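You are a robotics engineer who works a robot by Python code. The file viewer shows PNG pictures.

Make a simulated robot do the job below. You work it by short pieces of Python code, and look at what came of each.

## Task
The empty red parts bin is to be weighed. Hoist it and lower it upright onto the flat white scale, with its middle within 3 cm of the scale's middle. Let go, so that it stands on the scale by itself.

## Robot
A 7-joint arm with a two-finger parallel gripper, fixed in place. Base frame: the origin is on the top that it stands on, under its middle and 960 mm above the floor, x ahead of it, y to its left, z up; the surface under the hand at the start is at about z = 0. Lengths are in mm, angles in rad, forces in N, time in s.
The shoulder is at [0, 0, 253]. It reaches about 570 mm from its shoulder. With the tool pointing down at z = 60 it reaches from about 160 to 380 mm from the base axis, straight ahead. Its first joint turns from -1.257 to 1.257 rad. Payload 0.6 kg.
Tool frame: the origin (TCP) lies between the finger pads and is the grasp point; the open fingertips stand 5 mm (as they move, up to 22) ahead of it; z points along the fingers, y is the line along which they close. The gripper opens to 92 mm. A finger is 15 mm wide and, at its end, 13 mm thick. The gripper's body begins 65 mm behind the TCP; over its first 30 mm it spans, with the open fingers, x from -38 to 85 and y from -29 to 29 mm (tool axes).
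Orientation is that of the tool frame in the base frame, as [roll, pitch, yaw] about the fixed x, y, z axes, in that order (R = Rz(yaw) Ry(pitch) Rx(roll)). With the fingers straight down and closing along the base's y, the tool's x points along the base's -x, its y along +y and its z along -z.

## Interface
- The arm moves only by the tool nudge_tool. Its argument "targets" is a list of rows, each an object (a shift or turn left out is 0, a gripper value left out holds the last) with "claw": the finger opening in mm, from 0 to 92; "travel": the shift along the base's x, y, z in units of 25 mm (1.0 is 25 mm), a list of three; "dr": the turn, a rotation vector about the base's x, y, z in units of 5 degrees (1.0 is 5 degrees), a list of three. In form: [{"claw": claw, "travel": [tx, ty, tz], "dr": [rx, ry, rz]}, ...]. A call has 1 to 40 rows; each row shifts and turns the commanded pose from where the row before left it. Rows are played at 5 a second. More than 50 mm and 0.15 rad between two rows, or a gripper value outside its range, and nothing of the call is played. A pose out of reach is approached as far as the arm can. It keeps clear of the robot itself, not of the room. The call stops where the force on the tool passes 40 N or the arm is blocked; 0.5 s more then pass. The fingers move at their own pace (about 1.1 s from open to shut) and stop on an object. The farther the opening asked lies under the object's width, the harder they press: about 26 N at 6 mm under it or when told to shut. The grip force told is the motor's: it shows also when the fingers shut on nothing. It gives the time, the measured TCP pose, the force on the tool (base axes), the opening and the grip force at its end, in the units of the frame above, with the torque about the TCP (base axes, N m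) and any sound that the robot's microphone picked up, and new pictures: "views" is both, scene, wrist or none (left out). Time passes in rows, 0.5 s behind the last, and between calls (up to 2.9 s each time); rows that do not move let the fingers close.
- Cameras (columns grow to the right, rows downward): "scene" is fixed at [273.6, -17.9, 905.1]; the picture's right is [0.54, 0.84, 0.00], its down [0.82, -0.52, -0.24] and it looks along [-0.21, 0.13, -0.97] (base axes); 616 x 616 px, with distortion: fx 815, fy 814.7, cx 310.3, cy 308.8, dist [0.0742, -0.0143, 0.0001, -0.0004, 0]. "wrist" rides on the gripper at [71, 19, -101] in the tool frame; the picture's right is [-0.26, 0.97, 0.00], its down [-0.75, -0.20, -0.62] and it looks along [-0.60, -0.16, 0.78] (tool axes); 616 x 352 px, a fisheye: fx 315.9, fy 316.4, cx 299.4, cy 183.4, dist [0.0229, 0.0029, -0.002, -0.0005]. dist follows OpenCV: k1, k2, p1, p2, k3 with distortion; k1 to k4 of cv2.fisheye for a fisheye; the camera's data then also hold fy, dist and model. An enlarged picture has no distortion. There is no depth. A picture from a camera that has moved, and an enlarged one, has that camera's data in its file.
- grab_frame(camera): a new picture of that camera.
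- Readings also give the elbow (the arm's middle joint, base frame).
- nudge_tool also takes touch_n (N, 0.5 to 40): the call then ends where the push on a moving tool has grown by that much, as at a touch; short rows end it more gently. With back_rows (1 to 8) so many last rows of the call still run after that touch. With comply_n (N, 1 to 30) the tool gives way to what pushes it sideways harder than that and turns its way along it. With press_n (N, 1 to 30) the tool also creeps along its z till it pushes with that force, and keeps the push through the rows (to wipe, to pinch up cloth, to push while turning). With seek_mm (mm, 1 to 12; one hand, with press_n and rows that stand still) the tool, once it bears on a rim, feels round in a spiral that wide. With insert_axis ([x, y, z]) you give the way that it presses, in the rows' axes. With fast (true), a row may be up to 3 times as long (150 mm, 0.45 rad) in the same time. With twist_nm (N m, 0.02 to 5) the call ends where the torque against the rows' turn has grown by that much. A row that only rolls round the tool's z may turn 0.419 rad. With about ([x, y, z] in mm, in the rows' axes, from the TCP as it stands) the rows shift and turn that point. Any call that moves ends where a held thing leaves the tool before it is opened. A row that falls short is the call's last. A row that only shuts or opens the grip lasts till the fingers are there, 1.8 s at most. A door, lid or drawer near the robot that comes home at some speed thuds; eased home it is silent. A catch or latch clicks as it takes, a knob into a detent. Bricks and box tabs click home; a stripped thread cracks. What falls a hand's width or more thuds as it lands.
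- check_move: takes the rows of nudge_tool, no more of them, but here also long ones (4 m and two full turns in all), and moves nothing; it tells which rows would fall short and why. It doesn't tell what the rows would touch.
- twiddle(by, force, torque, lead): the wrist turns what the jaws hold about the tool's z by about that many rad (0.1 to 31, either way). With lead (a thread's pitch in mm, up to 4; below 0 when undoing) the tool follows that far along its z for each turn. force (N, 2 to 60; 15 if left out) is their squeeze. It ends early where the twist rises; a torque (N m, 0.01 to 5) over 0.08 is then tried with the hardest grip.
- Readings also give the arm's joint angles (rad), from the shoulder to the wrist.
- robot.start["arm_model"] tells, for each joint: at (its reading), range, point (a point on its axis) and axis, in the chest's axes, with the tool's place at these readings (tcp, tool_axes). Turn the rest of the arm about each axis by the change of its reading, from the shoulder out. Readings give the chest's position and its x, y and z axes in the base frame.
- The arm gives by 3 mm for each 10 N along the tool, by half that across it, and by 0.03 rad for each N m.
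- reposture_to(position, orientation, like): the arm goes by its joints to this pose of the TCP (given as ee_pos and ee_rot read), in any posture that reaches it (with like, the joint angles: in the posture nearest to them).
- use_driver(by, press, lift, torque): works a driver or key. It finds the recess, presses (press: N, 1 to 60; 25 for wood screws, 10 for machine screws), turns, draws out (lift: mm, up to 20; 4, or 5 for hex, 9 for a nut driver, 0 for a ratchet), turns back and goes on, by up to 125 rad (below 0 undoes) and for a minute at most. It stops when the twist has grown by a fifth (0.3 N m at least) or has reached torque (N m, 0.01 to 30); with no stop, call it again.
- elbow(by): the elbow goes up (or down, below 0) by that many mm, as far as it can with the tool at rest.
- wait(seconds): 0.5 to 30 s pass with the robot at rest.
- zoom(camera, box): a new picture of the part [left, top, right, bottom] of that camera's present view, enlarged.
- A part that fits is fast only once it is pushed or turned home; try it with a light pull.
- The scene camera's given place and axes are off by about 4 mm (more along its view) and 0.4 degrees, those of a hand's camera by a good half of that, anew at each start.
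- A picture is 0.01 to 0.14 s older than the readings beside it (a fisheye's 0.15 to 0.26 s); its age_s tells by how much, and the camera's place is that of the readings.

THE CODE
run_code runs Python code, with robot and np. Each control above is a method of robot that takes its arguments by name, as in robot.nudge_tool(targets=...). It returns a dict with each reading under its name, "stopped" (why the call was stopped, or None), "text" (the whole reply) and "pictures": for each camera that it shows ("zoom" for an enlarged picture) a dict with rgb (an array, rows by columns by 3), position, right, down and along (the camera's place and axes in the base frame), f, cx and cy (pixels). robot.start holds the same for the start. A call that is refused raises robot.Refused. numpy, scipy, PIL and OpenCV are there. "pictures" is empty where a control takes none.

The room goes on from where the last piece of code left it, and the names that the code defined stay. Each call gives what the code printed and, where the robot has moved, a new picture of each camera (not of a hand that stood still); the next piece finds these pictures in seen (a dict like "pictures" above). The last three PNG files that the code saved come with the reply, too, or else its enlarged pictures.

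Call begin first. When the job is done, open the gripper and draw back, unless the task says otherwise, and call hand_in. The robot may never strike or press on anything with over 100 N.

Request:
begin()

```text
The code runs in /workdir/runs/start0.
time_s: 0.0
ee_pos: [121.5, 162.2, 330.7]
ee_rot: [-3.141, 0.001, 3.141]
force: [-0.2, 0.2, 0.0]
torque: [-0.03, -0.02, 0.01]
grip_width: 92.1
gripper_force: 0.1
joint angles: [-0.843, 0.017, 0.087, 1.29, -0.01, 1.834, 0.941]
elbow: [14.7, 19.4, 442.1]
chest position: [0.2, -0.0, 252.4]
chest axes: [[1.0, 0.0002, 0.0], [-0.0002, 1.0, 0.0], [0.0, 0.0, 1.0]]
at 0 s; pictures: scene, wrist
```

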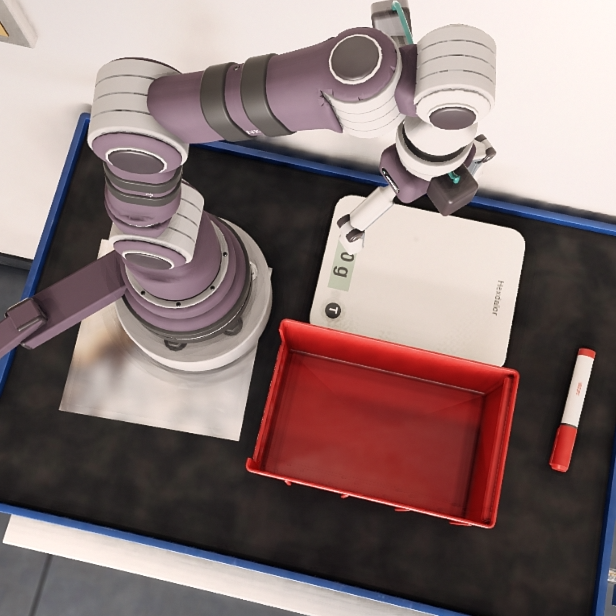

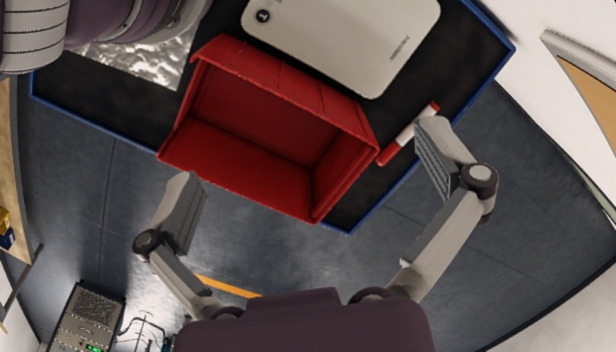

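```python
import json
s=robot.start
for k,v in s.items():
    if k=='pictures':
        for c,p in v.items():
            print(c,{kk:(vv if kk!='rgb' else vv.shape) for kk,vv in p.items()})
    else: print(k,v)
z1=robot.zoom(camera='scene',box=[230,290,540,600])
z2=robot.zoom(camera='scene',box=[290,160,540,410])
print(z1['text'])
print({kk:(vv if kk!='rgb' else vv.shape) for kk,vv in z1['pictures']['zoom'].items()})
```

```text
stopped None
text time_s: 0.0
ee_pos: [121.5, 162.2, 330.7]
ee_rot: [-3.141, 0.001, 3.141]
force: [-0.2, 0.2, 0.0]
torque: [-0.03, -0.02, 0.01]
grip_width: 92.1
gripper_force: 0.1
joint angles: [-0.843, 0.017, 0.087, 1.29, -0.01, 1.834, 0.941]
elbow: [14.7, 19.4, 442.1]
chest position: [0.2, -0.0, 252.4]
chest axes: [[1.0, 0.0002, 0.0], [-0.0002, 1.0, 0.0], [0.0, 0.0, 1.0]]
time_s 0.0
ee_pos [121.5, 162.2, 330.7]
ee_rot [-3.141, 0.001, 3.141]
force [-0.2, 0.2, 0.0]
torque [-0.03, -0.02, 0.01]
grip_width 92.1
gripper_force 0.1
joint angles [-0.843, 0.017, 0.087, 1.29, -0.01, 1.834, 0.941]
elbow [14.7, 19.4, 442.1]
chest position [0.2, -0.0, 252.4]
chest axes [[1.0, 0.0002, 0.0], [-0.0002, 1.0, 0.0], [0.0, 0.0, 1.0]]
scene {'position': array([273.6, -17.9, 905.1]), 'right': array([0.5351, 0.8448, 0.    ]), 'down': array([ 0.8192, -0.5189, -0.2441]), 'along': array([-0.2063,  0.1306, -0.9697]), 'f': 815.0, 'cx': 310.3, 'cy': 308.8, 'fy': 814.7, 'dist': array([ 0.0742, -0.0143,  0.0001, -0.0004,  0.    ]), 'model': 'radial', 'age_s': 0.02, 'rgb': (616, 616, 3)}
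wrist {'position': array([ 49. , 182.2, 432.3]), 'right': array([ 0.2624,  0.965 , -0.    ]), 'down': array([ 0.7531, -0.2048,  0.6252]), 'along': array([ 0.6033, -0.1641, -0.7804]), 'f': 315.9, 'cx': 299.4, 'cy': 183.4, 'fy': 316.4, 'dist': array([ 0.0229,  0.0029, -0.002 , -0.0005]), 'model': 'fisheye', 'age_s': 0.21, 'rgb': (352, 616, 3)}
arm_model {'at': [-0.84282, 0.01676, 0.08762, 1.28945, -0.011, 1.83521, 0.94108], 'range': [[-1.20428, 1.20428], [-1.46608, 2.05949], [-2.56563, 2.56563], [0.03491, 2.56563], [-1.46608, 1.46608], [-2.00713, 2.00713], [-3.00197, 3.00197]], 'point': [[0.0, 0.0, -103.0], [0.0, 0.0, 0.0], [0.6, 0.7, 57.0], [15.6, 20.5, 189.6], [94.6, 126.3, 248.8], [121.3, 163.0, 261.1], [121.4, 163.0, 203.1]], 'axis': [[0.0, 0.0, -1.0], [-0.7465, 0.6653, 0.0], [0.0111, 0.0125, 0.9999], [-0.8019, 0.5975, 0.0015], [0.1552, 0.2106, -0.9652], [-0.8081, 0.589, -0.0014], [0.0013, -0.0005, -1.0]], 'slides': [False, False, False, False, False, False, False], 'tcp': [121.6, 163.0, 77.1], 'tool_axes': [[-1.0, 0.0002, -0.0013], [0.0002, 1.0, -0.0005], [0.0013, -0.0005, -1.0]]}
2.00 times; it has an f, cx and cy of its own
{'position': array([273.6, -17.9, 905.1]), 'right': array([0.5351, 0.8448, 0.    ]), 'down': array([ 0.8192, -0.5189, -0.2441]), 'along': array([-0.2063,  0.1306, -0.9697]), 'f': 1626.1, 'cx': 160.0, 'cy': 38.9, 'age_s': 0.02, 'rgb': (616, 616, 3)}
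at 0 s; pictures: 002_zoom.png, 003_zoom.png
```

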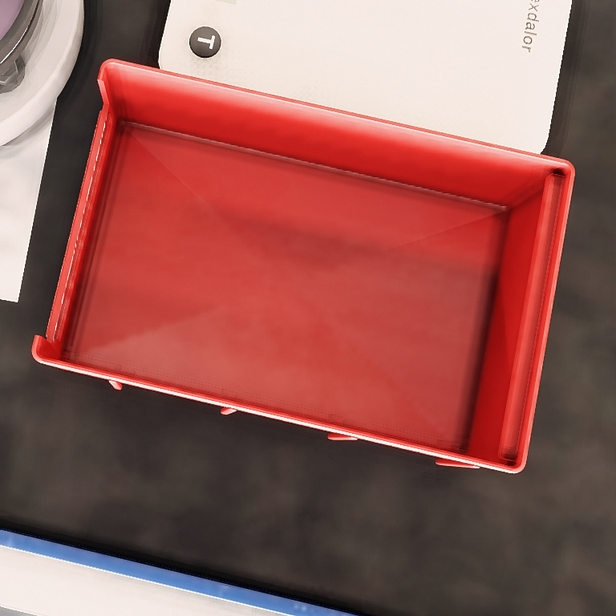

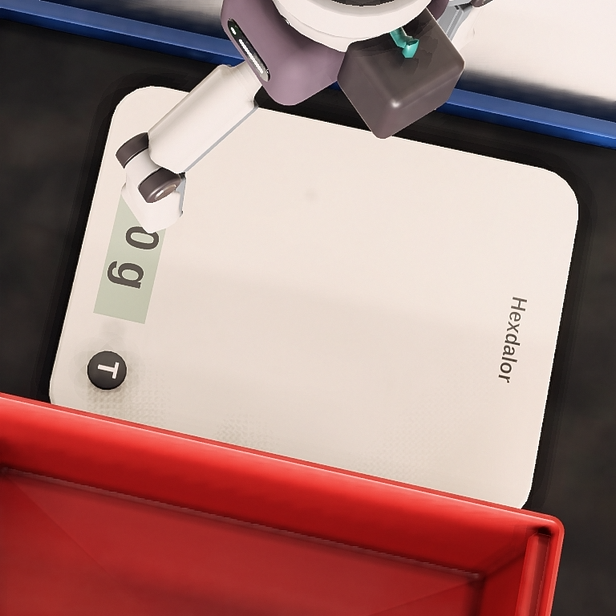

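```python
import cv2
from PIL import Image
from scipy.spatial.transform import Rotation as Rot
def ray(p,u,v):
    m=p.get('model')
    fy=p.get('fy',p['f'])
    K=np.array([[p['f'],0,p['cx']],[0,fy,p['cy']],[0,0,1.]])
    pt=np.array([[[u,v]]],float)
    if m=='fisheye': x,y=cv2.fisheye.undistortPoints(pt,K,np.array(p['dist'],float))[0,0]
    elif m=='radial': x,y=cv2.undistortPoints(pt,K,np.array(p['dist'],float))[0,0]
    else: x,y=(u-p['cx'])/p['f'],(v-p['cy'])/fy
    d=x*np.array(p['right'])+y*np.array(p['down'])+np.array(p['along'])
    return np.array(p['position'],float),d/np.linalg.norm(d)
def onz(p,u,v,z):
    o,d=ray(p,u,v); return o+d*(z-o[2])/d[2]
def tri(*obs):
    A=np.zeros((3,3));b=np.zeros(3);rs=[]
    for p,u,v in obs:
        o,d=ray(p,u,v);M=np.eye(3)-np.outer(d,d);A+=M;b+=M@o;rs.append((o,M))
    X=np.linalg.solve(A,b)
    return X,[float(np.linalg.norm(M@(X-o))) for o,M in rs]
def proj(p,X):
    X=np.atleast_2d(np.array(X,float))-np.array(p['position'])
    C=np.stack([X@np.array(p['right']),X@np.array(p['down']),X@np.array(p['along'])],1)
    fy=p.get('fy',p['f'])
    K=np.array([[p['f'],0,p['cx']],[0,fy,p['cy']],[0,0,1.]])
    m=p.get('model')
    if m=='fisheye': return cv2.fisheye.projectPoints(C[None],np.zeros(3),np.zeros(3),K,np.array(p['dist'],float))[0][0]
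    D=np.array(p['dist'],float) if m=='radial' else np.zeros(5)
    return cv2.projectPoints(C,np.zeros(3),np.zeros(3),K,D)[0][:,0]
np.set_printoptions(precision=1,suppress=True)
S0=s['pictures']['scene'];W0=s['pictures']['wrist']
Z1=z1['pictures']['zoom'];Z2=z2['pictures']['zoom']
z3=robot.zoom(camera='wrist',box=[140,0,400,240]);Z3=z3['pictures']['zoom']
z4=robot.zoom(camera='wrist',box=[220,0,460,150]);Z4=z4['pictures']['zoom']
print(Z3['rgb'].shape,Z4['rgb'].shape)
```

```text
(616, 616, 3) (616, 616, 3)
at 0 s; pictures: 004_zoom.png, 005_zoom.png
```

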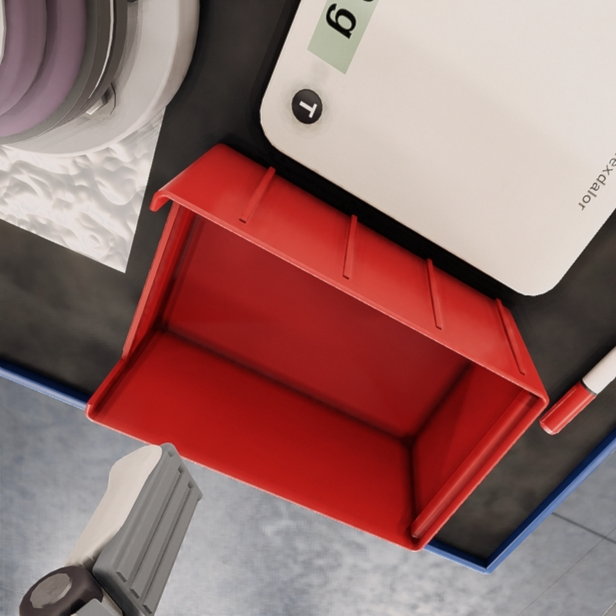

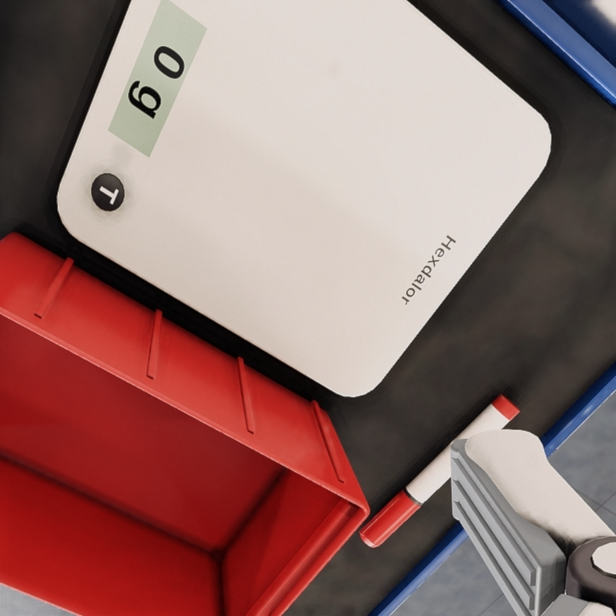

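```python
pts={
'back-scale side':((Z1,573,163),(Z3,548,402)),
'back-far':((Z1,522,472),(Z3,418,550)),
'front-far':((Z1,34,358),(Z3,88,416)),
'front-scale':((Z1,105,61),(Z3,160,193)),
'T':((Z2,107,370),(Z3,307,106)),
'T4':((Z2,107,370),(Z4,107,192)),
'disp1':((Z2,94,314),(Z4,108,130)),
'disp2':((Z2,145,324),(Z4,150,157)),
'H':((Z2,519,299),(Z4,451,238)),
'floor back far':((Z1,468,450),(Z3,412,441)),
'floor front far':((Z1,66,358),(Z3,163,329)),
'plate':((S0,239,441),(Z3,125,271)),
}
for k,o in pts.items():
    X,r=tri(*o);print(k,X,np.round(r,1))
```

```text
back-scale side [267.1 223.5 120.3] [1.2 1.2]
back-far [373.1 118.9 116.3] [0.8 0.8]
front-far [205.6 -46.9 118.3] [1. 1.]
front-scale [100.9  58.  121.2] [1. 1.]
T [ 97.9 121.9  12.8] [1.5 1.5]
T4 [ 97.9 121.7  13.6] [1.6 1.6]
disp1 [ 71.8 131.4  11.3] [1.7 1.7]
disp2 [ 88.7 148.8  11.2] [1.4 1.4]
H [171.4 303.1   6.5] [0.9 0.9]
floor back far [363.  121.3  -3.6] [1.3 1.3]
floor front far [206.6 -35.    3.4] [1. 1.]
plate [163.8 -43.2  -6.8] [1.3 1.3]
at 0 s; pictures: none, as the robot has not moved
```

```python
for z in (8,13):
    print('z',z)
    for nm,p,u,v in [('L1',Z2,108,115),('L2',Z2,51,380),('T1',Z2,165,87),('T2',Z2,545,170),('R1',Z2,579,215),('R2',Z2,530,490),
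                     ('wL1',Z4,131,0),('wL2',Z4,60,180),('wB1',Z4,75,238),('wB2',Z4,330,391),('wR1',Z4,378,385),('wR2',Z4,545,168),('wT1',Z4,541,120),('wT2',Z4,412,0)]:
        X=onz(p,u,v,z); a=np.array([1,1,0])/2**.5;b=np.array([-1,1,0])/2**.5
        print(nm,X,round(X@a,1),round(X@b,1))
def rows_to(cur,tgt,rv=(0,0,0),step=25,rstep=5,claw=None):
    d=np.array(tgt,float)-np.array(cur,float);rv=np.array(rv,float)
    n=int(max(1,np.ceil(np.linalg.norm(d)/step),np.ceil(np.linalg.norm(rv)/rstep)))
    r={'travel':list(d/25/n),'dr':list(rv/5/n)}
    if claw is not None:r['claw']=claw
    return [dict(r) for _ in range(n)]
rows=rows_to([121.5,162.2,330.7],[290,38,230],(0,0,45),step=15,rstep=4)
print(len(rows));print(robot.check_move(targets=rows)['text'])
```

```text
z 8
L1 [ -6.8 191.6   8. ] 130.7 140.3
L2 [88.2 99.4  8. ] 132.7 7.9
T1 [ -4.2 222.2   8. ] 154.2 160.1
T2 [126.7 350.8   8. ] 337.6 158.4
R1 [153.4 351.2   8. ] 356.8 139.8
R2 [247.6 255.3   8. ] 355.6 5.4
wL1 [ 25.  157.9   8. ] 129.3 93.9
wL2 [85.3 96.9  8. ] 128.8 8.2
wB1 [114.3  94.2   8. ] 147.4 -14.2
wB2 [243.5 222.2   8. ] 329.3 -15.1
wR1 [247.7 253.    8. ] 354.0 3.7
wR2 [148.8 351.8   8. ] 353.9 143.5
wT1 [125.8 348.6   8. ] 335.5 157.6
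wT2 [ 60.1 287.    8. ] 245.5 160.4
z 13
L1 [ -5.2 190.4  13. ] 131.0 138.3
L2 [89.2 98.8 13. ] 132.9 6.7
T1 [ -2.6 220.9  13. ] 154.3 158.1
T2 [127.6 348.7  13. ] 336.8 156.4
R1 [154.1 349.1  13. ] 355.8 137.9
R2 [247.8 253.7  13. ] 354.6 4.2
wL1 [ 25.3 158.1  13. ] 129.7 93.9
wL2 [84.9 97.9 13. ] 129.2 9.2
wB1 [113.5  95.2  13. ] 147.6 -12.9
wB2 [241.2 221.7  13. ] 327.3 -13.8
wR1 [245.3 252.1  13. ] 351.8 4.8
wR2 [147.6 349.8  13. ] 351.7 142.9
wT1 [124.9 346.7  13. ] 333.4 156.8
wT2 [ 60.  285.8  13. ] 244.5 159.7
16
every row is in reach
at 0 s; pictures: scene, wrist
```

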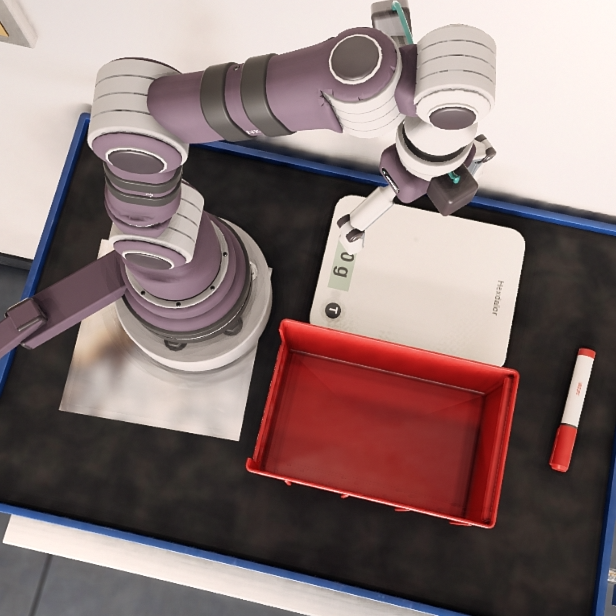

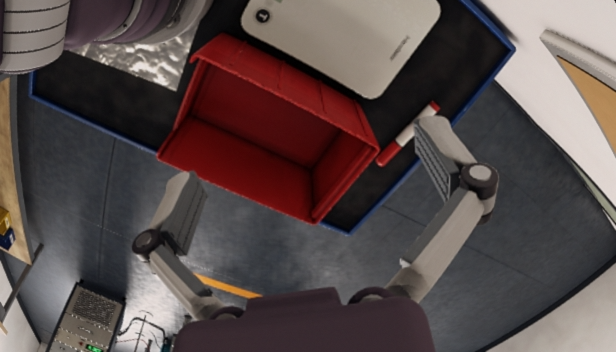

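```python
r=robot.nudge_tool(targets=rows)
print(r['text'])
```

```text
time_s: 3.8
ee_pos: [289.8, 35.8, 229.1]
ee_rot: [-3.141, 0.005, -2.359]
force: [0.4, 0.4, -0.1]
torque: [0.01, 0.03, 0.02]
grip_width: 92.1
gripper_force: 0.0
joint angles: [-0.133, 0.449, -0.086, 1.248, -0.302, 1.438, -0.426]
elbow: [103.2, 16.1, 418.6]
joints allow a turn about the tool's z of: [5.061, -3.84]
chest position: [0.2, -0.0, 252.4]
chest axes: [[1.0, 0.0, 0.0], [0.0, 1.0, 0.0], [0.0, 0.0, 1.0]]
at 4 s; pictures: scene, wrist
```

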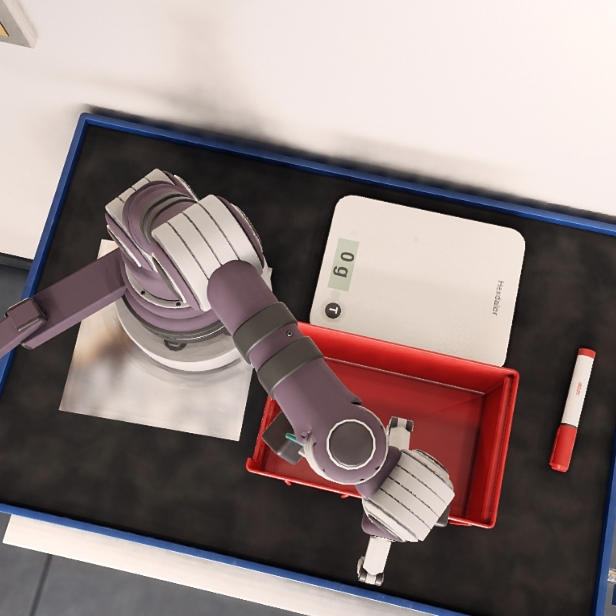

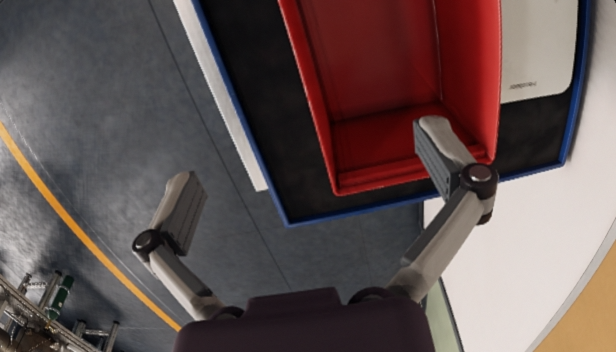

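```python
A=np.array([1,1,0])/2**.5;B=np.array([-1,1,0])/2**.5
def ab(X): return np.array([X@A,X@B,X[2]])
def xyz(a,b,z): return a*A+b*B+np.array([0,0,z])
W1=seen['wrist'];S1=seen['scene']
Z5=robot.zoom(camera='wrist',box=[230,0,450,220])['pictures']['zoom']
Z6=robot.zoom(camera='scene',box=[295,160,540,405])['pictures']['zoom']
Z7=robot.zoom(camera='scene',box=[290,240,390,340])['pictures']['zoom']
```

```text
at 4 s; pictures: 010_zoom.png, 011_zoom.png, 012_zoom.png
```

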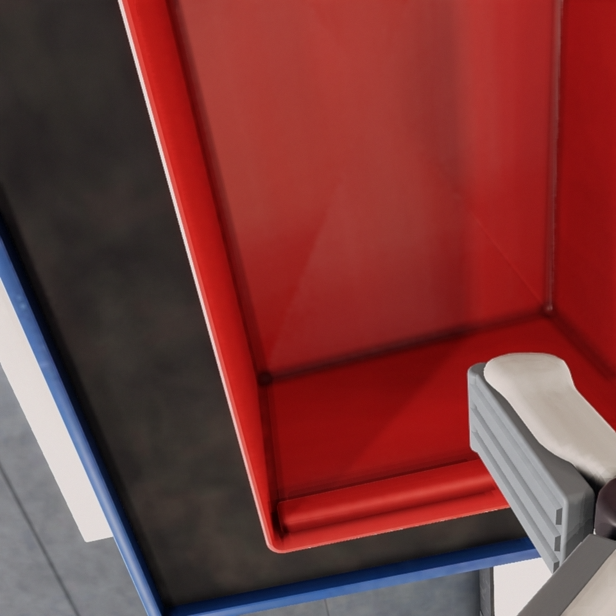

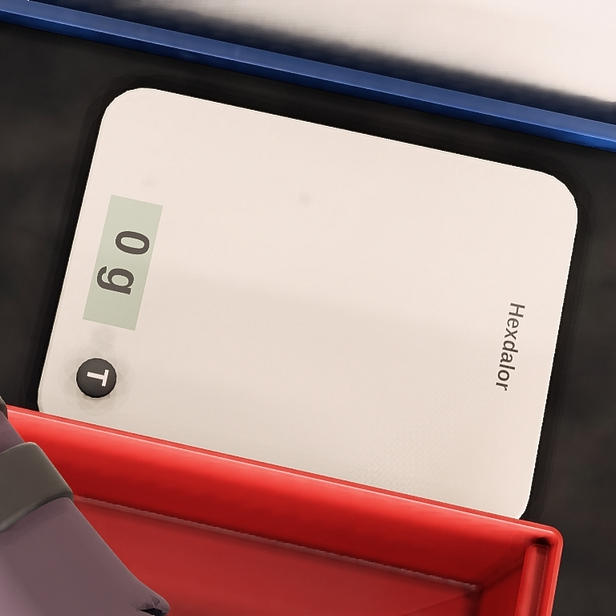

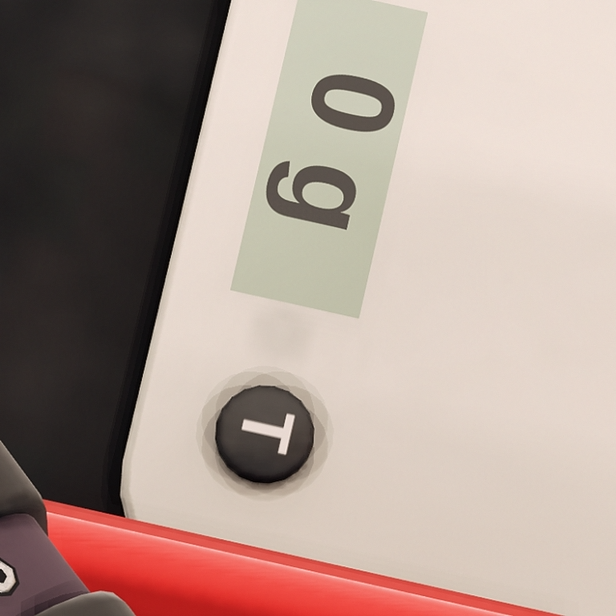

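```python
Z8=robot.zoom(camera='wrist',box=[470,0,616,200])['pictures']['zoom']
Z9=robot.zoom(camera='scene',box=[400,160,520,280])['pictures']['zoom']
im=Image.fromarray(W0['rgb']).crop((400,0,616,160)).resize((1080,800),Image.LANCZOS);im.save('w0.png')
Image.fromarray(Z8['rgb']).save('z8.png');Image.fromarray(Z9['rgb']).save('z9.png')
print('far wall line wrist',[ab(onz(Z5,u,v,119)) for u,v in [(121,0),(180,205),(270,540)]])
print('far wall scene',[ab(onz(Z1,u,v,119)) for u,v in [(45,362),(280,416),(510,470)]])
print('near wall scene',[ab(onz(Z1,u,v,119)) for u,v in [(115,61),(340,110),(565,160)]])
print('back far', ab(tri((Z1,522,472),(Z3,418,550),(Z5,272,551))[0]))
print('floor back far', ab(tri((Z1,468,450),(Z3,412,441),(Z5,265,379))[0]))
print('floor back near', ab(tri((Z1,508,208),(Z5,549,311))[0]))
for z in (-5,0):
  print('bottom near edge', [ab(onz(Z3,u,v,z)) for u,v in [(221,143),(310,192),(400,242),(480,288)]])
```

```text
far wall line wrist [array([ 170.9, -177.3,  119. ]), array([ 218.8, -176.3,  119. ]), array([ 343.2, -176. ,  119. ])]
far wall scene [array([ 118.8, -179.3,  119. ]), array([ 232.7, -179.3,  119. ]), array([ 342.5, -179.9,  119. ])]
near wall scene [array([118.1, -28.9, 119. ]), array([231.9, -28.8, 119. ]), array([344.2, -29.2, 119. ])]
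back far [ 347.4 -178.   119. ]
floor back far [ 341.9 -169.2   -1.2]
floor back near [340.6 -35.5   4.2]
bottom near edge [array([114.9, -32.1,  -5. ]), array([176.6, -30.6,  -5. ]), array([245.2, -29.3,  -5. ]), array([313. , -28.9,  -5. ])]
bottom near edge [array([115.4, -30.6,   0. ]), array([176.4, -29.2,   0. ]), array([244.3, -27.9,   0. ]), array([311.3, -27.5,   0. ])]
at 4 s; pictures: w0.png, z8.png, z9.png
```

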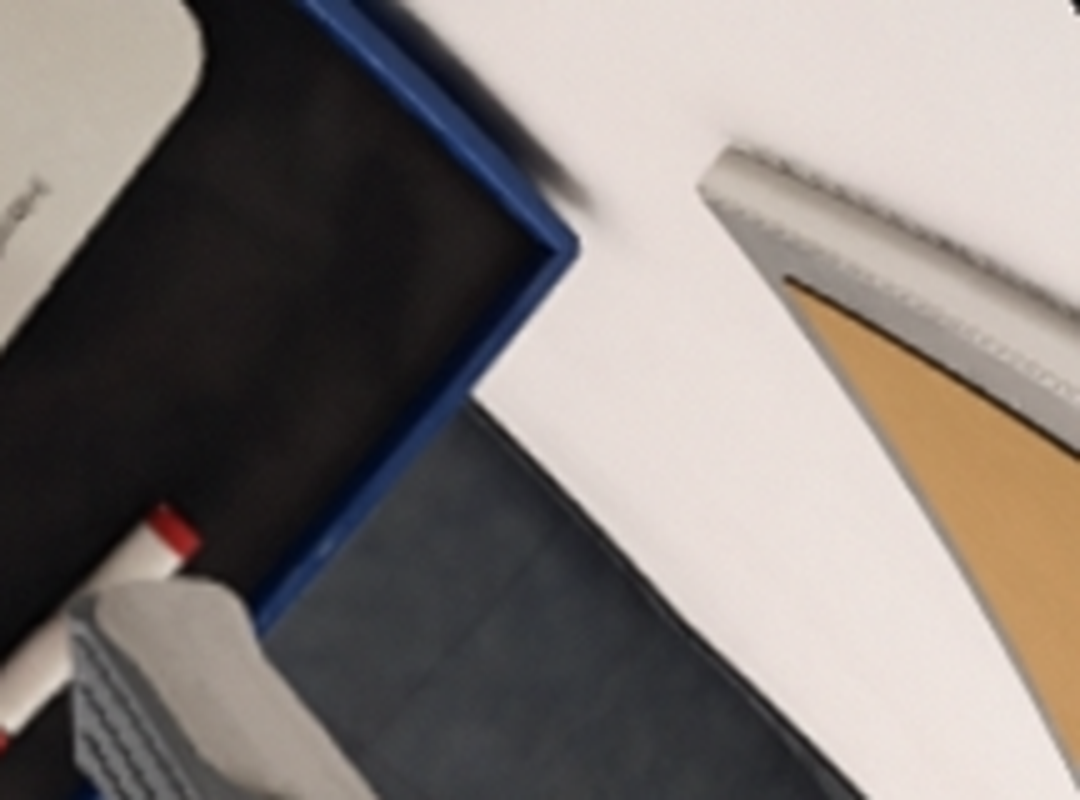

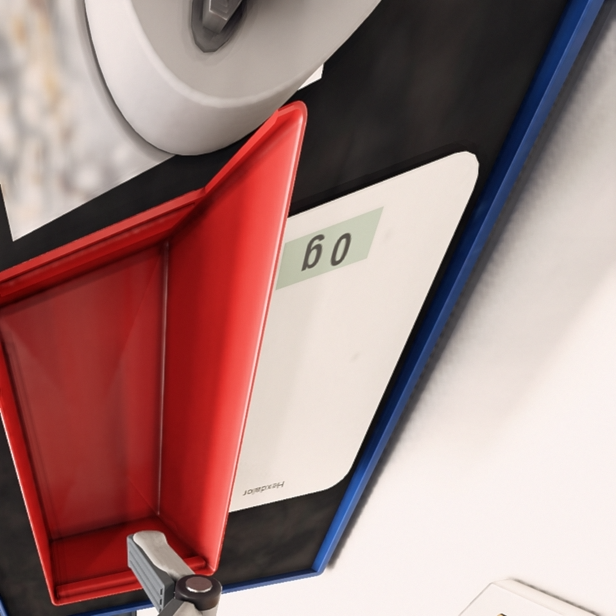

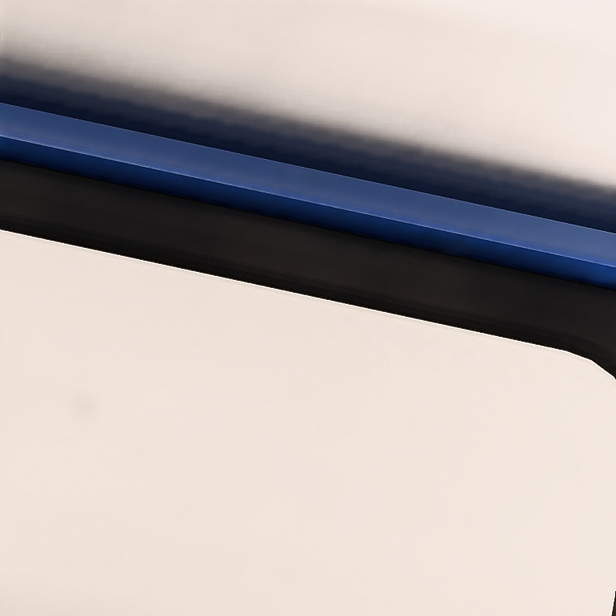

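```python
print('rail corner outer', ab(tri((W0,400+580/5,247/5),(Z8,324,573))[0]), tri((W0,400+580/5,247/5),(Z8,324,573))[1])
for z in (-6,0,6,12,18):
    print(z,'scene rail bottom',ab(onz(Z9,300,221,z)),'top inner',ab(onz(Z9,300,199,z)),'top outer',ab(onz(Z9,300,166,z)),'wrist outer',ab(onz(Z8,498,240,z)))
print('wall-floor line',[ab(onz(W0,400+u/5,v/5,-960)) for u,v in [(475,395),(690,625),(865,795)]])
print('wall-floor line scene',[ab(onz(S0,u,v,-960)) for u,v in [(0,252),(30,259)]])
print('scale corners', ab(tri((Z6,163,205),(Z8,384,207),(Z4,207,28))[0]), ab(tri((Z6,112,194),(Z4,163,0))[0]))
print('board corner', ab(tri((W0,400+697/5,187/5),(Z8,492,583))[0]),ab(tri((W0,400+731/5,147/5),(Z8,510,578))[0]))
for z in (10,14):
  print(z,'T',ab(onz(Z7,264,434,z)),ab(onz(Z7,314,440,z)),'disp',ab(onz(Z7,359,318,z)),ab(onz(Z7,231,290,z)))
```

```text
rail corner outer [483.7 187.7  14.6] [0.028070108778604212, 0.028070108778665538]
-6 scene rail bottom [273.7 182.6  -6. ] top inner [272.7 188.   -6. ] top outer [271.3 196.   -6. ] wrist outer [183.7 215.8  -6. ]
0 scene rail bottom [273.1 180.    0. ] top inner [272.1 185.4   0. ] top outer [270.7 193.4   0. ] wrist outer [183.3 209.1   0. ]
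6 scene rail bottom [272.5 177.5   6. ] top inner [271.5 182.8   6. ] top outer [270.1 190.7   6. ] wrist outer [182.9 202.4   6. ]
12 scene rail bottom [271.9 174.9  12. ] top inner [270.9 180.2  12. ] top outer [269.5 188.1  12. ] wrist outer [182.5 195.8  12. ]
18 scene rail bottom [271.2 172.4  18. ] top inner [270.3 177.6  18. ] top outer [268.9 185.4  18. ] wrist outer [182.1 189.1  18. ]
wall-floor line [array([1244.6,  212.1, -960. ]), array([1722.8,  210.7, -960. ]), array([2249.1,  251. , -960. ])]
wall-floor line scene [array([-671.9,  226.5, -960. ]), array([-598.4,  225.4, -960. ])]
scale corners [159.7 101.4  20.1] [144.4 101.3  18.8]
board corner [402.2 189.4 142.1] [402.4 202.4 141.3]
10 T [156.7  17.5  10. ] [165.9  18.4  10. ] disp [169.1  42.9  10. ] [144.9  43.   10. ]
14 T [156.8  16.5  14. ] [166.   17.4  14. ] disp [169.2  41.8  14. ] [145.1  41.9  14. ]
at 4 s; pictures: none, as the robot has not moved
```

```python
def onb(p,u,v,b):
    o,d=ray(p,u,v); return o+d*(b-o@B)/(d@B)
print('ribs',[ab(onb(Z3,u,v,-30)) for u,v in [(243,220),(346,276),(438,327),(522,372)]])
print('ribs far',[ab(onz(Z1,u,v,100)) for u,v in [(121,388),(224,412),(330,437),(438,462)]])
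cmd=np.array([290,38,230.])
tgt=xyz(234,-177.5,160)
r=robot.nudge_tool(targets=rows_to(cmd,tgt,step=12,claw=40)+[{'claw':40}]*3)
cmd=tgt
print(r['text']);print(ab(np.array(r['ee_pos'])))
```

```text
ribs [array([149.2, -30. , 100.9]), array([209.2, -30. , 100.8]), array([268.9, -30. , 102. ]), array([329.6, -30. , 100.9])]
ribs far [array([ 156.1, -182.6,  100. ]), array([ 207.2, -182.8,  100. ]), array([ 259.4, -183.1,  100. ]), array([ 312.1, -183.2,  100. ])]
time_s: 5.7
ee_pos: [290.5, 40.8, 160.0]
ee_rot: [3.14, 0.004, -2.359]
force: [-0.9, 0.0, 0.5]
mean force: [0.12, -0.13, -0.84]
torque: [0.0, 0.02, 0.01]
grip_width: 39.8
gripper_force: 0.1
joint angles: [-0.255, 0.518, -0.225, 1.513, -0.257, 1.105, -0.494]
elbow: [110.6, 24.0, 404.0]
joints allow a turn about the tool's z of: [4.538, -3.142]
chest position: [0.2, -0.0, 252.4]
chest axes: [[1.0, 0.0, 0.0], [0.0, 1.0, 0.0], [0.0, 0.0, 1.0]]
[ 234.3 -176.6  160. ]
at 6 s; pictures: scene, wrist
```

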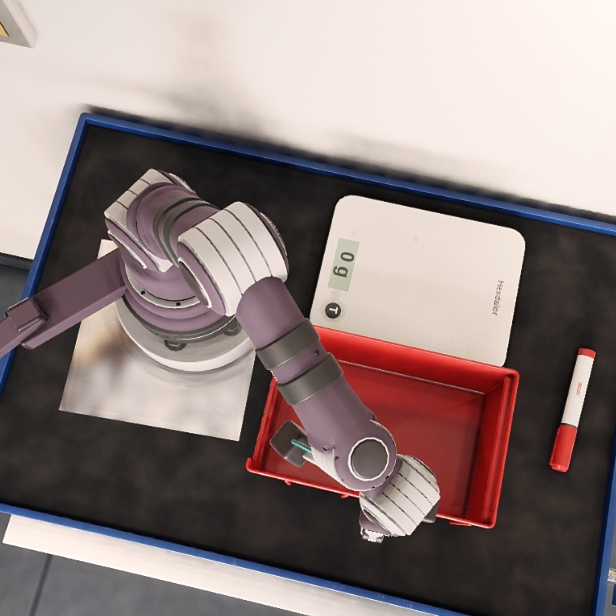

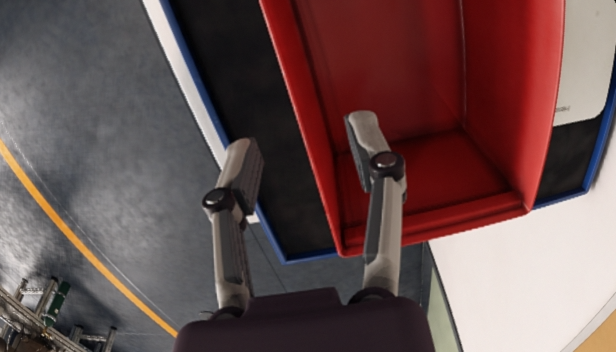

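```python
W2=seen['wrist']
print([ab(onz(W2,u,v,119)) for u,v in [(261,0),(294,125),(338,250)]])
tgt=xyz(237,-177.3,100)
r=robot.nudge_tool(targets=rows_to(cmd,tgt,step=6)+[{}]*3,touch_n=4)
cmd=tgt
print(r['text']);print(ab(np.array(r['ee_pos'])))
Za=robot.zoom(camera='wrist',box=[200,60,420,280])['pictures']['zoom']
```

```text
[array([ 171.8, -177.3,  119. ]), array([ 235.7, -180.6,  119. ]), array([ 339.6, -177.7,  119. ])]
time_s: 8.9
ee_pos: [292.6, 42.4, 97.8]
ee_rot: [3.14, 0.004, -2.359]
force: [-0.9, 0.0, -0.6]
mean force: [-0.07, -0.07, 0.55]
torque: [0.02, -0.01, -0.02]
grip_width: 39.8
gripper_force: 0.0
joint angles: [-0.269, 0.686, -0.23, 1.593, -0.229, 0.86, -0.518]
elbow: [135.3, 33.3, 385.6]
joints allow a turn about the tool's z of: [4.363, -3.142]
chest position: [0.2, -0.0, 252.4]
chest axes: [[1.0, 0.0, 0.0], [0.0, 1.0, 0.0], [0.0, 0.0, 1.0]]
[ 236.9 -176.9   97.8]
at 9 s; pictures: scene, wrist, 018_zoom.png
```

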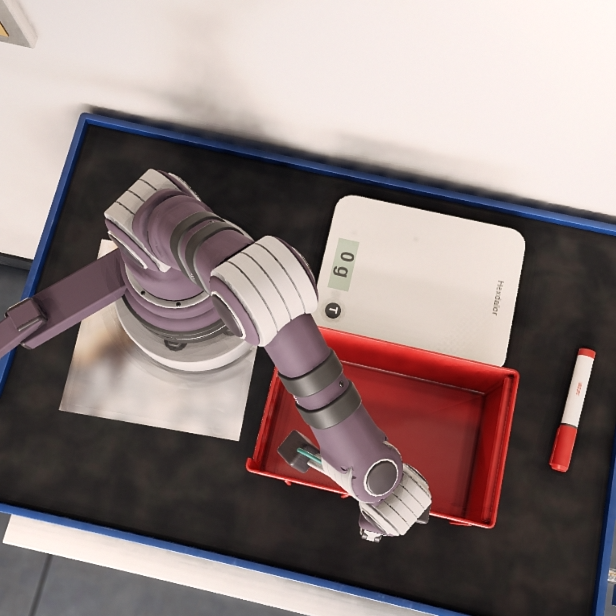

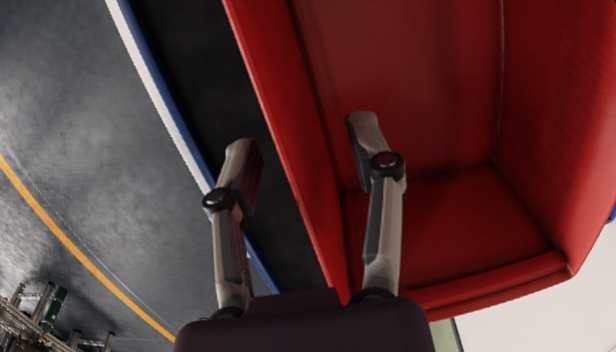

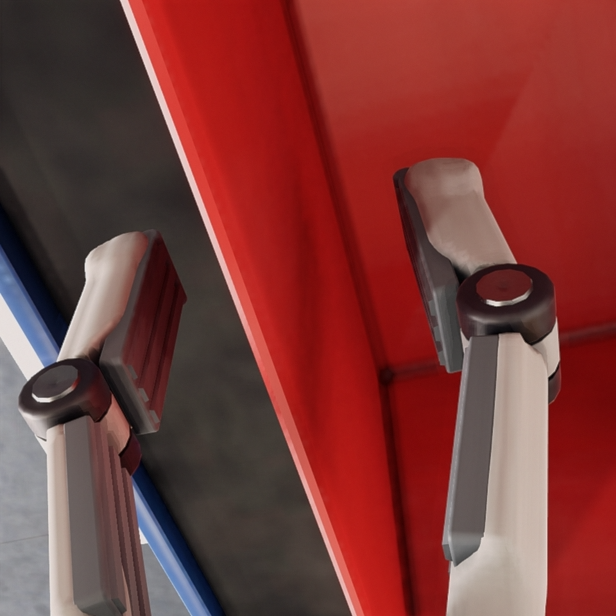

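```python
print([ab(onz(Za,u,v,119)) for u,v in [(126,0),(245,305),(362,612)]])
r0=robot.wait(seconds=1);print(r0['text'])
r=robot.nudge_tool(targets=[{'claw':20},{'claw':12},{'claw':8},{'claw':0},{},{},{}])
print(r['text']);print(ab(np.array(r['ee_pos'])))
Zb=robot.zoom(camera='wrist',box=[200,60,420,280])['pictures']['zoom']
```

```text
[array([ 185.3, -178.8,  119. ]), array([ 222.8, -178.2,  119. ]), array([ 291.7, -177.5,  119. ])]
time_s: 9.9
ee_pos: [292.7, 42.4, 97.9]
ee_rot: [3.14, 0.004, -2.359]
force: [-0.8, 0.2, 0.2]
mean force: [0.1, 0.09, -0.25]
torque: [0.01, 0.01, -0.01]
grip_width: 39.8
gripper_force: 0.1
joint angles: [-0.269, 0.686, -0.23, 1.593, -0.229, 0.86, -0.518]
elbow: [135.3, 33.3, 385.6]
chest position: [0.2, -0.0, 252.4]
chest axes: [[1.0, 0.0, 0.0], [0.0, 1.0, 0.0], [0.0, 0.0, 1.0]]
time_s: 12.5
ee_pos: [292.7, 42.4, 97.8]
ee_rot: [3.139, 0.007, -2.357]
force: [0.1, -0.9, 0.6]
mean force: [0.2, -0.12, 0.14]
torque: [0.24, -0.1, 0.02]
grip_width: 3.2
gripper_force: 23.4
joint angles: [-0.265, 0.686, -0.23, 1.592, -0.232, 0.86, -0.518]
elbow: [135.3, 33.3, 385.6]
joints allow a turn about the tool's z of: [4.363, -3.142]
chest position: [0.2, -0.0, 252.4]
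chest axes: [[1.0, 0.0, 0.0], [0.0, 1.0, 0.0], [0.0, 0.0, 1.0]]
[ 237.  -177.    97.8]
at 13 s; pictures: scene, wrist, 022_zoom.png
```

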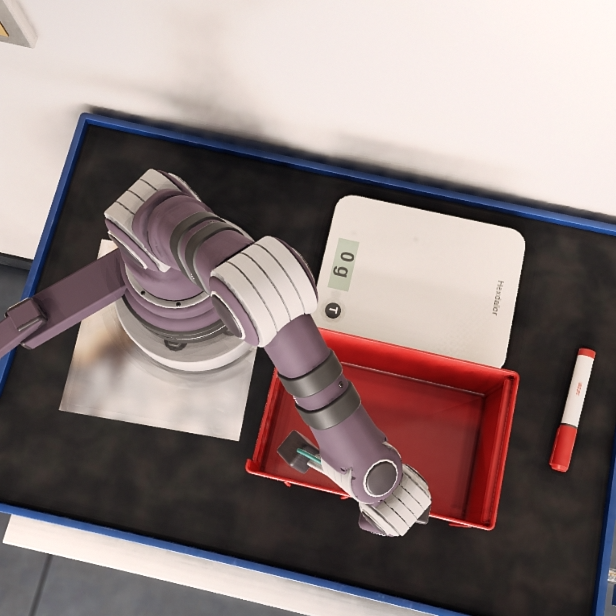

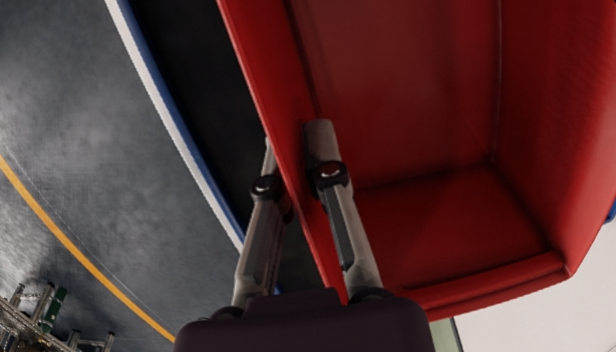

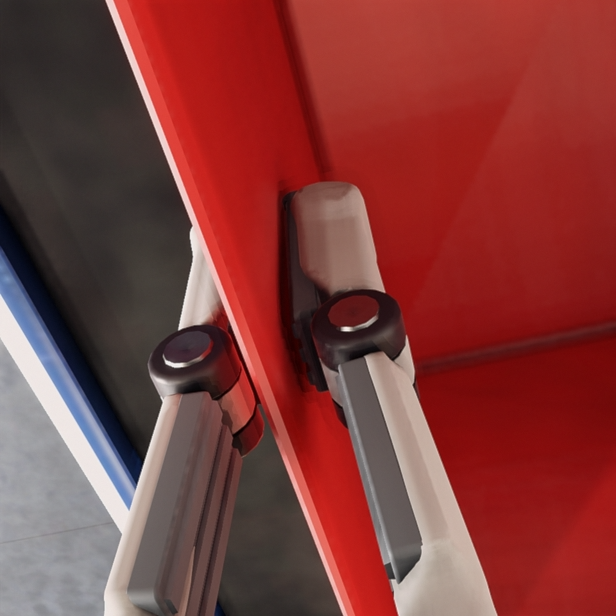

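```python
W3=seen['wrist'];S3=seen['scene']
tgt=cmd+np.array([0,0,20])
r=robot.nudge_tool(targets=rows_to(cmd,tgt,step=3)+[{}]*4)
cmd=tgt
print(r['text']);print(ab(np.array(r['ee_pos'])))
```

```text
time_s: 14.8
ee_pos: [292.9, 43.5, 119.1]
ee_rot: [-3.137, 0.001, -2.359]
force: [0.0, -0.5, -2.8]
mean force: [0.0, 0.14, -3.3]
torque: [-0.16, -0.18, 0.01]
grip_width: 3.2
gripper_force: 23.6
joint angles: [-0.278, 0.623, -0.234, 1.58, -0.227, 0.934, -0.513]
elbow: [124.6, 31.3, 394.9]
joints allow a turn about the tool's z of: [4.363, -3.142]
chest position: [0.2, -0.0, 252.4]
chest axes: [[1.0, 0.0, 0.0], [0.0, 1.0, 0.0], [0.0, 0.0, 1.0]]
[ 237.9 -176.4  119.1]
at 15 s; pictures: scene, wrist
```

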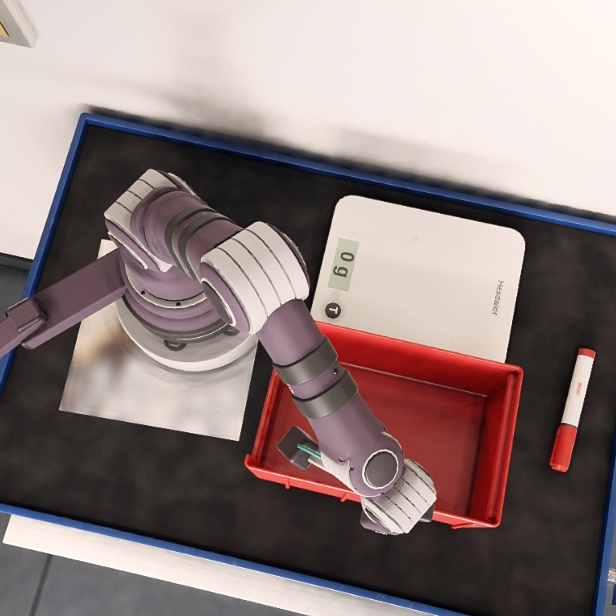

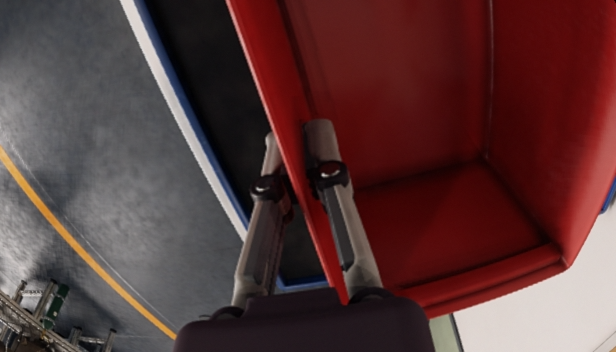

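```python
tgt=cmd+np.array([0,0,50])
r=robot.nudge_tool(targets=rows_to(cmd,tgt,step=5)+[{}]*4)
cmd=tgt
print(r['text']);print(ab(np.array(r['ee_pos'])))
Zc=robot.zoom(camera='scene',box=[230,280,560,610])['pictures']['zoom']
Zd=robot.zoom(camera='wrist',box=[400,100,616,330])['pictures']['zoom']
```

```text
time_s: 17.7
ee_pos: [293.2, 42.2, 168.3]
ee_rot: [-3.137, 0.001, -2.359]
force: [-0.8, 0.1, -3.0]
mean force: [-0.23, -0.25, -3.42]
torque: [-0.17, -0.17, 0.0]
grip_width: 3.2
gripper_force: 23.9
joint angles: [-0.253, 0.515, -0.211, 1.466, -0.253, 1.152, -0.482]
elbow: [108.4, 24.0, 408.8]
joints allow a turn about the tool's z of: [4.538, -3.142]
chest position: [0.2, -0.0, 252.4]
chest axes: [[1.0, 0.0, 0.0], [0.0, 1.0, 0.0], [0.0, 0.0, 1.0]]
[ 237.2 -177.5  168.3]
at 18 s; pictures: scene, wrist, 027_zoom.png, 028_zoom.png
```

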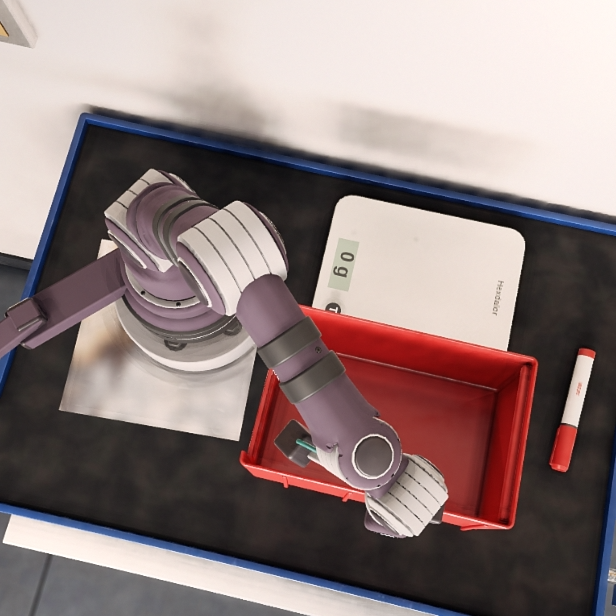

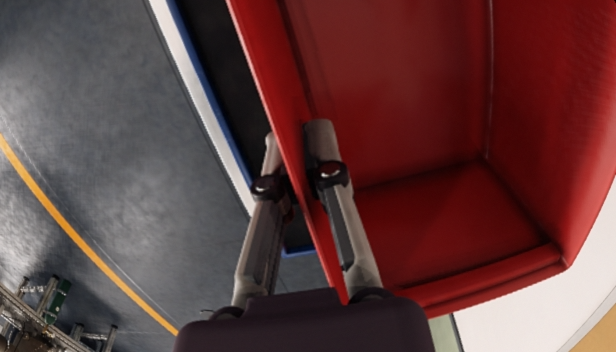

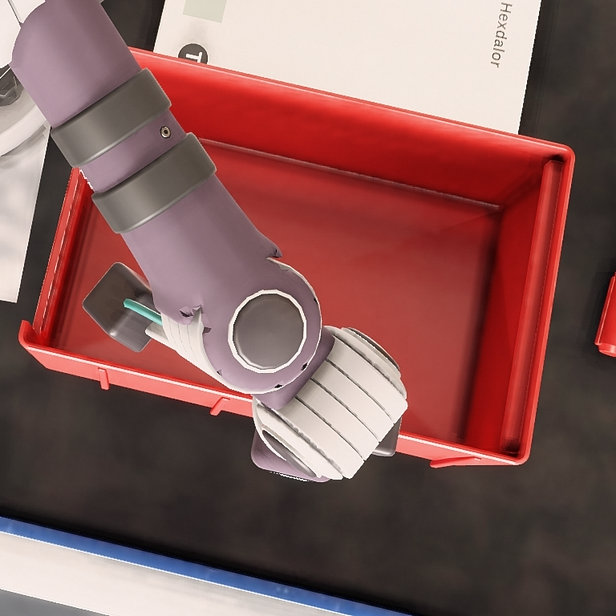

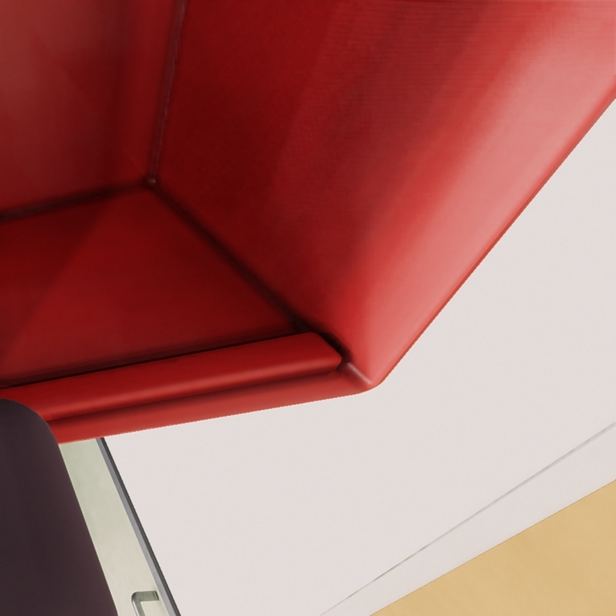

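```python
print('back near',ab(tri((Zc,574,149),(Zd,377,387))[0]))
print('floor back near',ab(tri((Zc,503,207),(Zd,152,181))[0]))
print('far corners at 189.5',ab(onz(Zc,526,463,189.5)),ab(onz(Zc,19,341,189.5)))
# path: centre from (230,-104) to (255,-40), turning +90
off=np.array([7,-73.])
def tcp_for(c,th,z):
    t=np.radians(th);R2=np.array([[np.cos(t),-np.sin(t)],[np.sin(t),np.cos(t)]])
    p=np.array(c)+R2@off;return xyz(p[0],p[1],z)
c0=ab(cmd)[:2]-off
path=[];prev=cmd.copy();pth=0
N=36
for i in range(1,N+1):
    f=i/N; e=(1-np.cos(np.pi*f))/2; e2=(1-np.cos(np.pi*min(1,f*1.6)))/2
    c=c0+(np.array([255,-40])-c0)*e2; th=90*e
    p=tcp_for(c,th,cmd[2])
    path.append({'travel':list((p-prev)/25),'dr':[0,0,(th-pth)/5]});prev=p;pth=th
end1=prev.copy();print(ab(end1))
print(robot.check_move(targets=path+[{'travel':list((xyz(325,62,170)-end1)/25)},{'travel':[0,0,-2.4]}])['text'])
```

```text
back near [346.6 -27.8 187. ]
floor back near [342.1 -39.2  65.4]
far corners at 189.5 [ 348.7 -178.7  189.5] [ 111.9 -176.1  189.5]
[328. -33. 170.]
every row is in reach
at 18 s; pictures: scene, wrist
```

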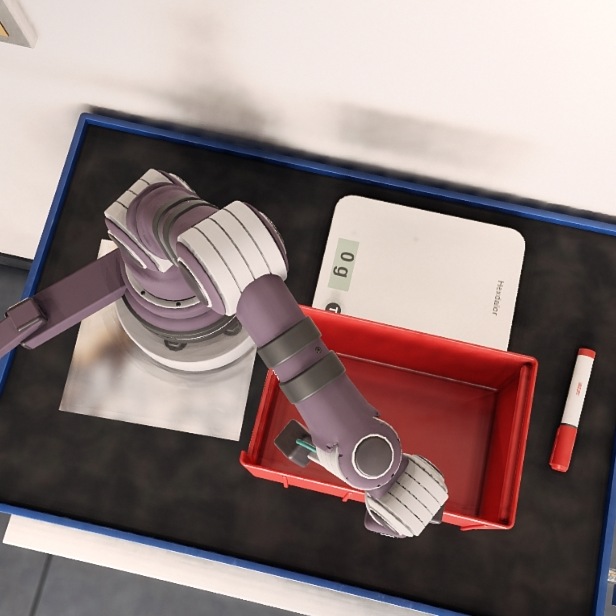

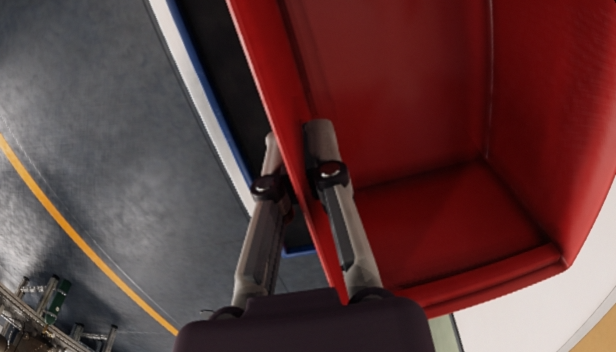

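```python
r=robot.nudge_tool(targets=path[:16]+[{}]*2)
print(r['text']);print(ab(np.array(r['ee_pos'])))
```

```text
time_s: 21.6
ee_pos: [287.5, 136.4, 169.5]
ee_rot: [3.14, 0.006, -1.712]
force: [-0.1, 0.2, -3.3]
mean force: [0.03, 0.11, -3.56]
torque: [-0.04, -0.24, 0.0]
grip_width: 3.2
gripper_force: 23.1
joint angles: [-0.497, 0.651, -0.178, 1.239, -0.354, 1.239, -0.74]
elbow: [120.8, 57.6, 391.3]
joints allow a turn about the tool's z of: [5.061, -3.142]
chest position: [0.2, -0.0, 252.4]
chest axes: [[1.0, 0.0, 0.0], [0.0, 1.0, 0.0], [0.0, 0.0, 1.0]]
[ 299.7 -106.8  169.5]
at 22 s; pictures: scene, wrist
```

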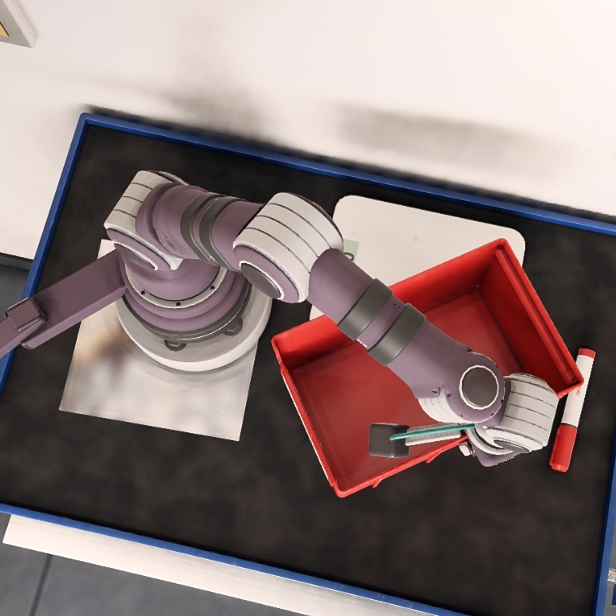

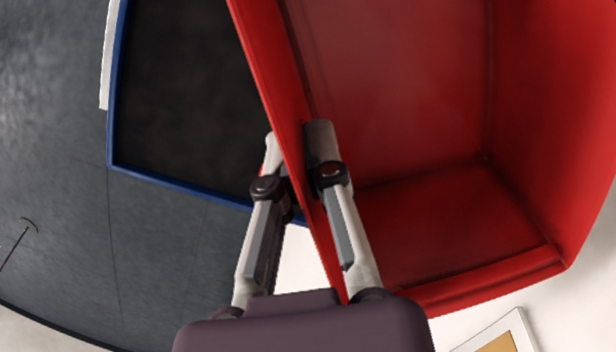

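```python
r=robot.nudge_tool(targets=path[16:]+[{}]*3);cmd=end1.copy()
print(r['text']);print(ab(np.array(r['ee_pos'])))
Ze=robot.zoom(camera='wrist',box=[150,100,370,320])['pictures']['zoom']
```

```text
time_s: 26.3
ee_pos: [255.8, 208.5, 168.7]
ee_rot: [-3.139, -0.001, -0.79]
force: [-0.1, -0.9, -3.0]
mean force: [0.03, 0.21, -3.53]
torque: [0.13, -0.17, -0.01]
grip_width: 3.2
gripper_force: 22.9
joint angles: [-0.73, 0.756, -0.253, 1.061, -0.644, 1.283, -1.185]
elbow: [114.5, 92.4, 376.3]
joints allow a turn about the tool's z of: [5.934, -2.618]
chest position: [0.2, -0.0, 252.4]
chest axes: [[1.0, 0.0, 0.0], [0.0, 1.0, 0.0], [0.0, 0.0, 1.0]]
[328.3 -33.4 168.7]
at 26 s; pictures: scene, wrist, 035_zoom.png
```

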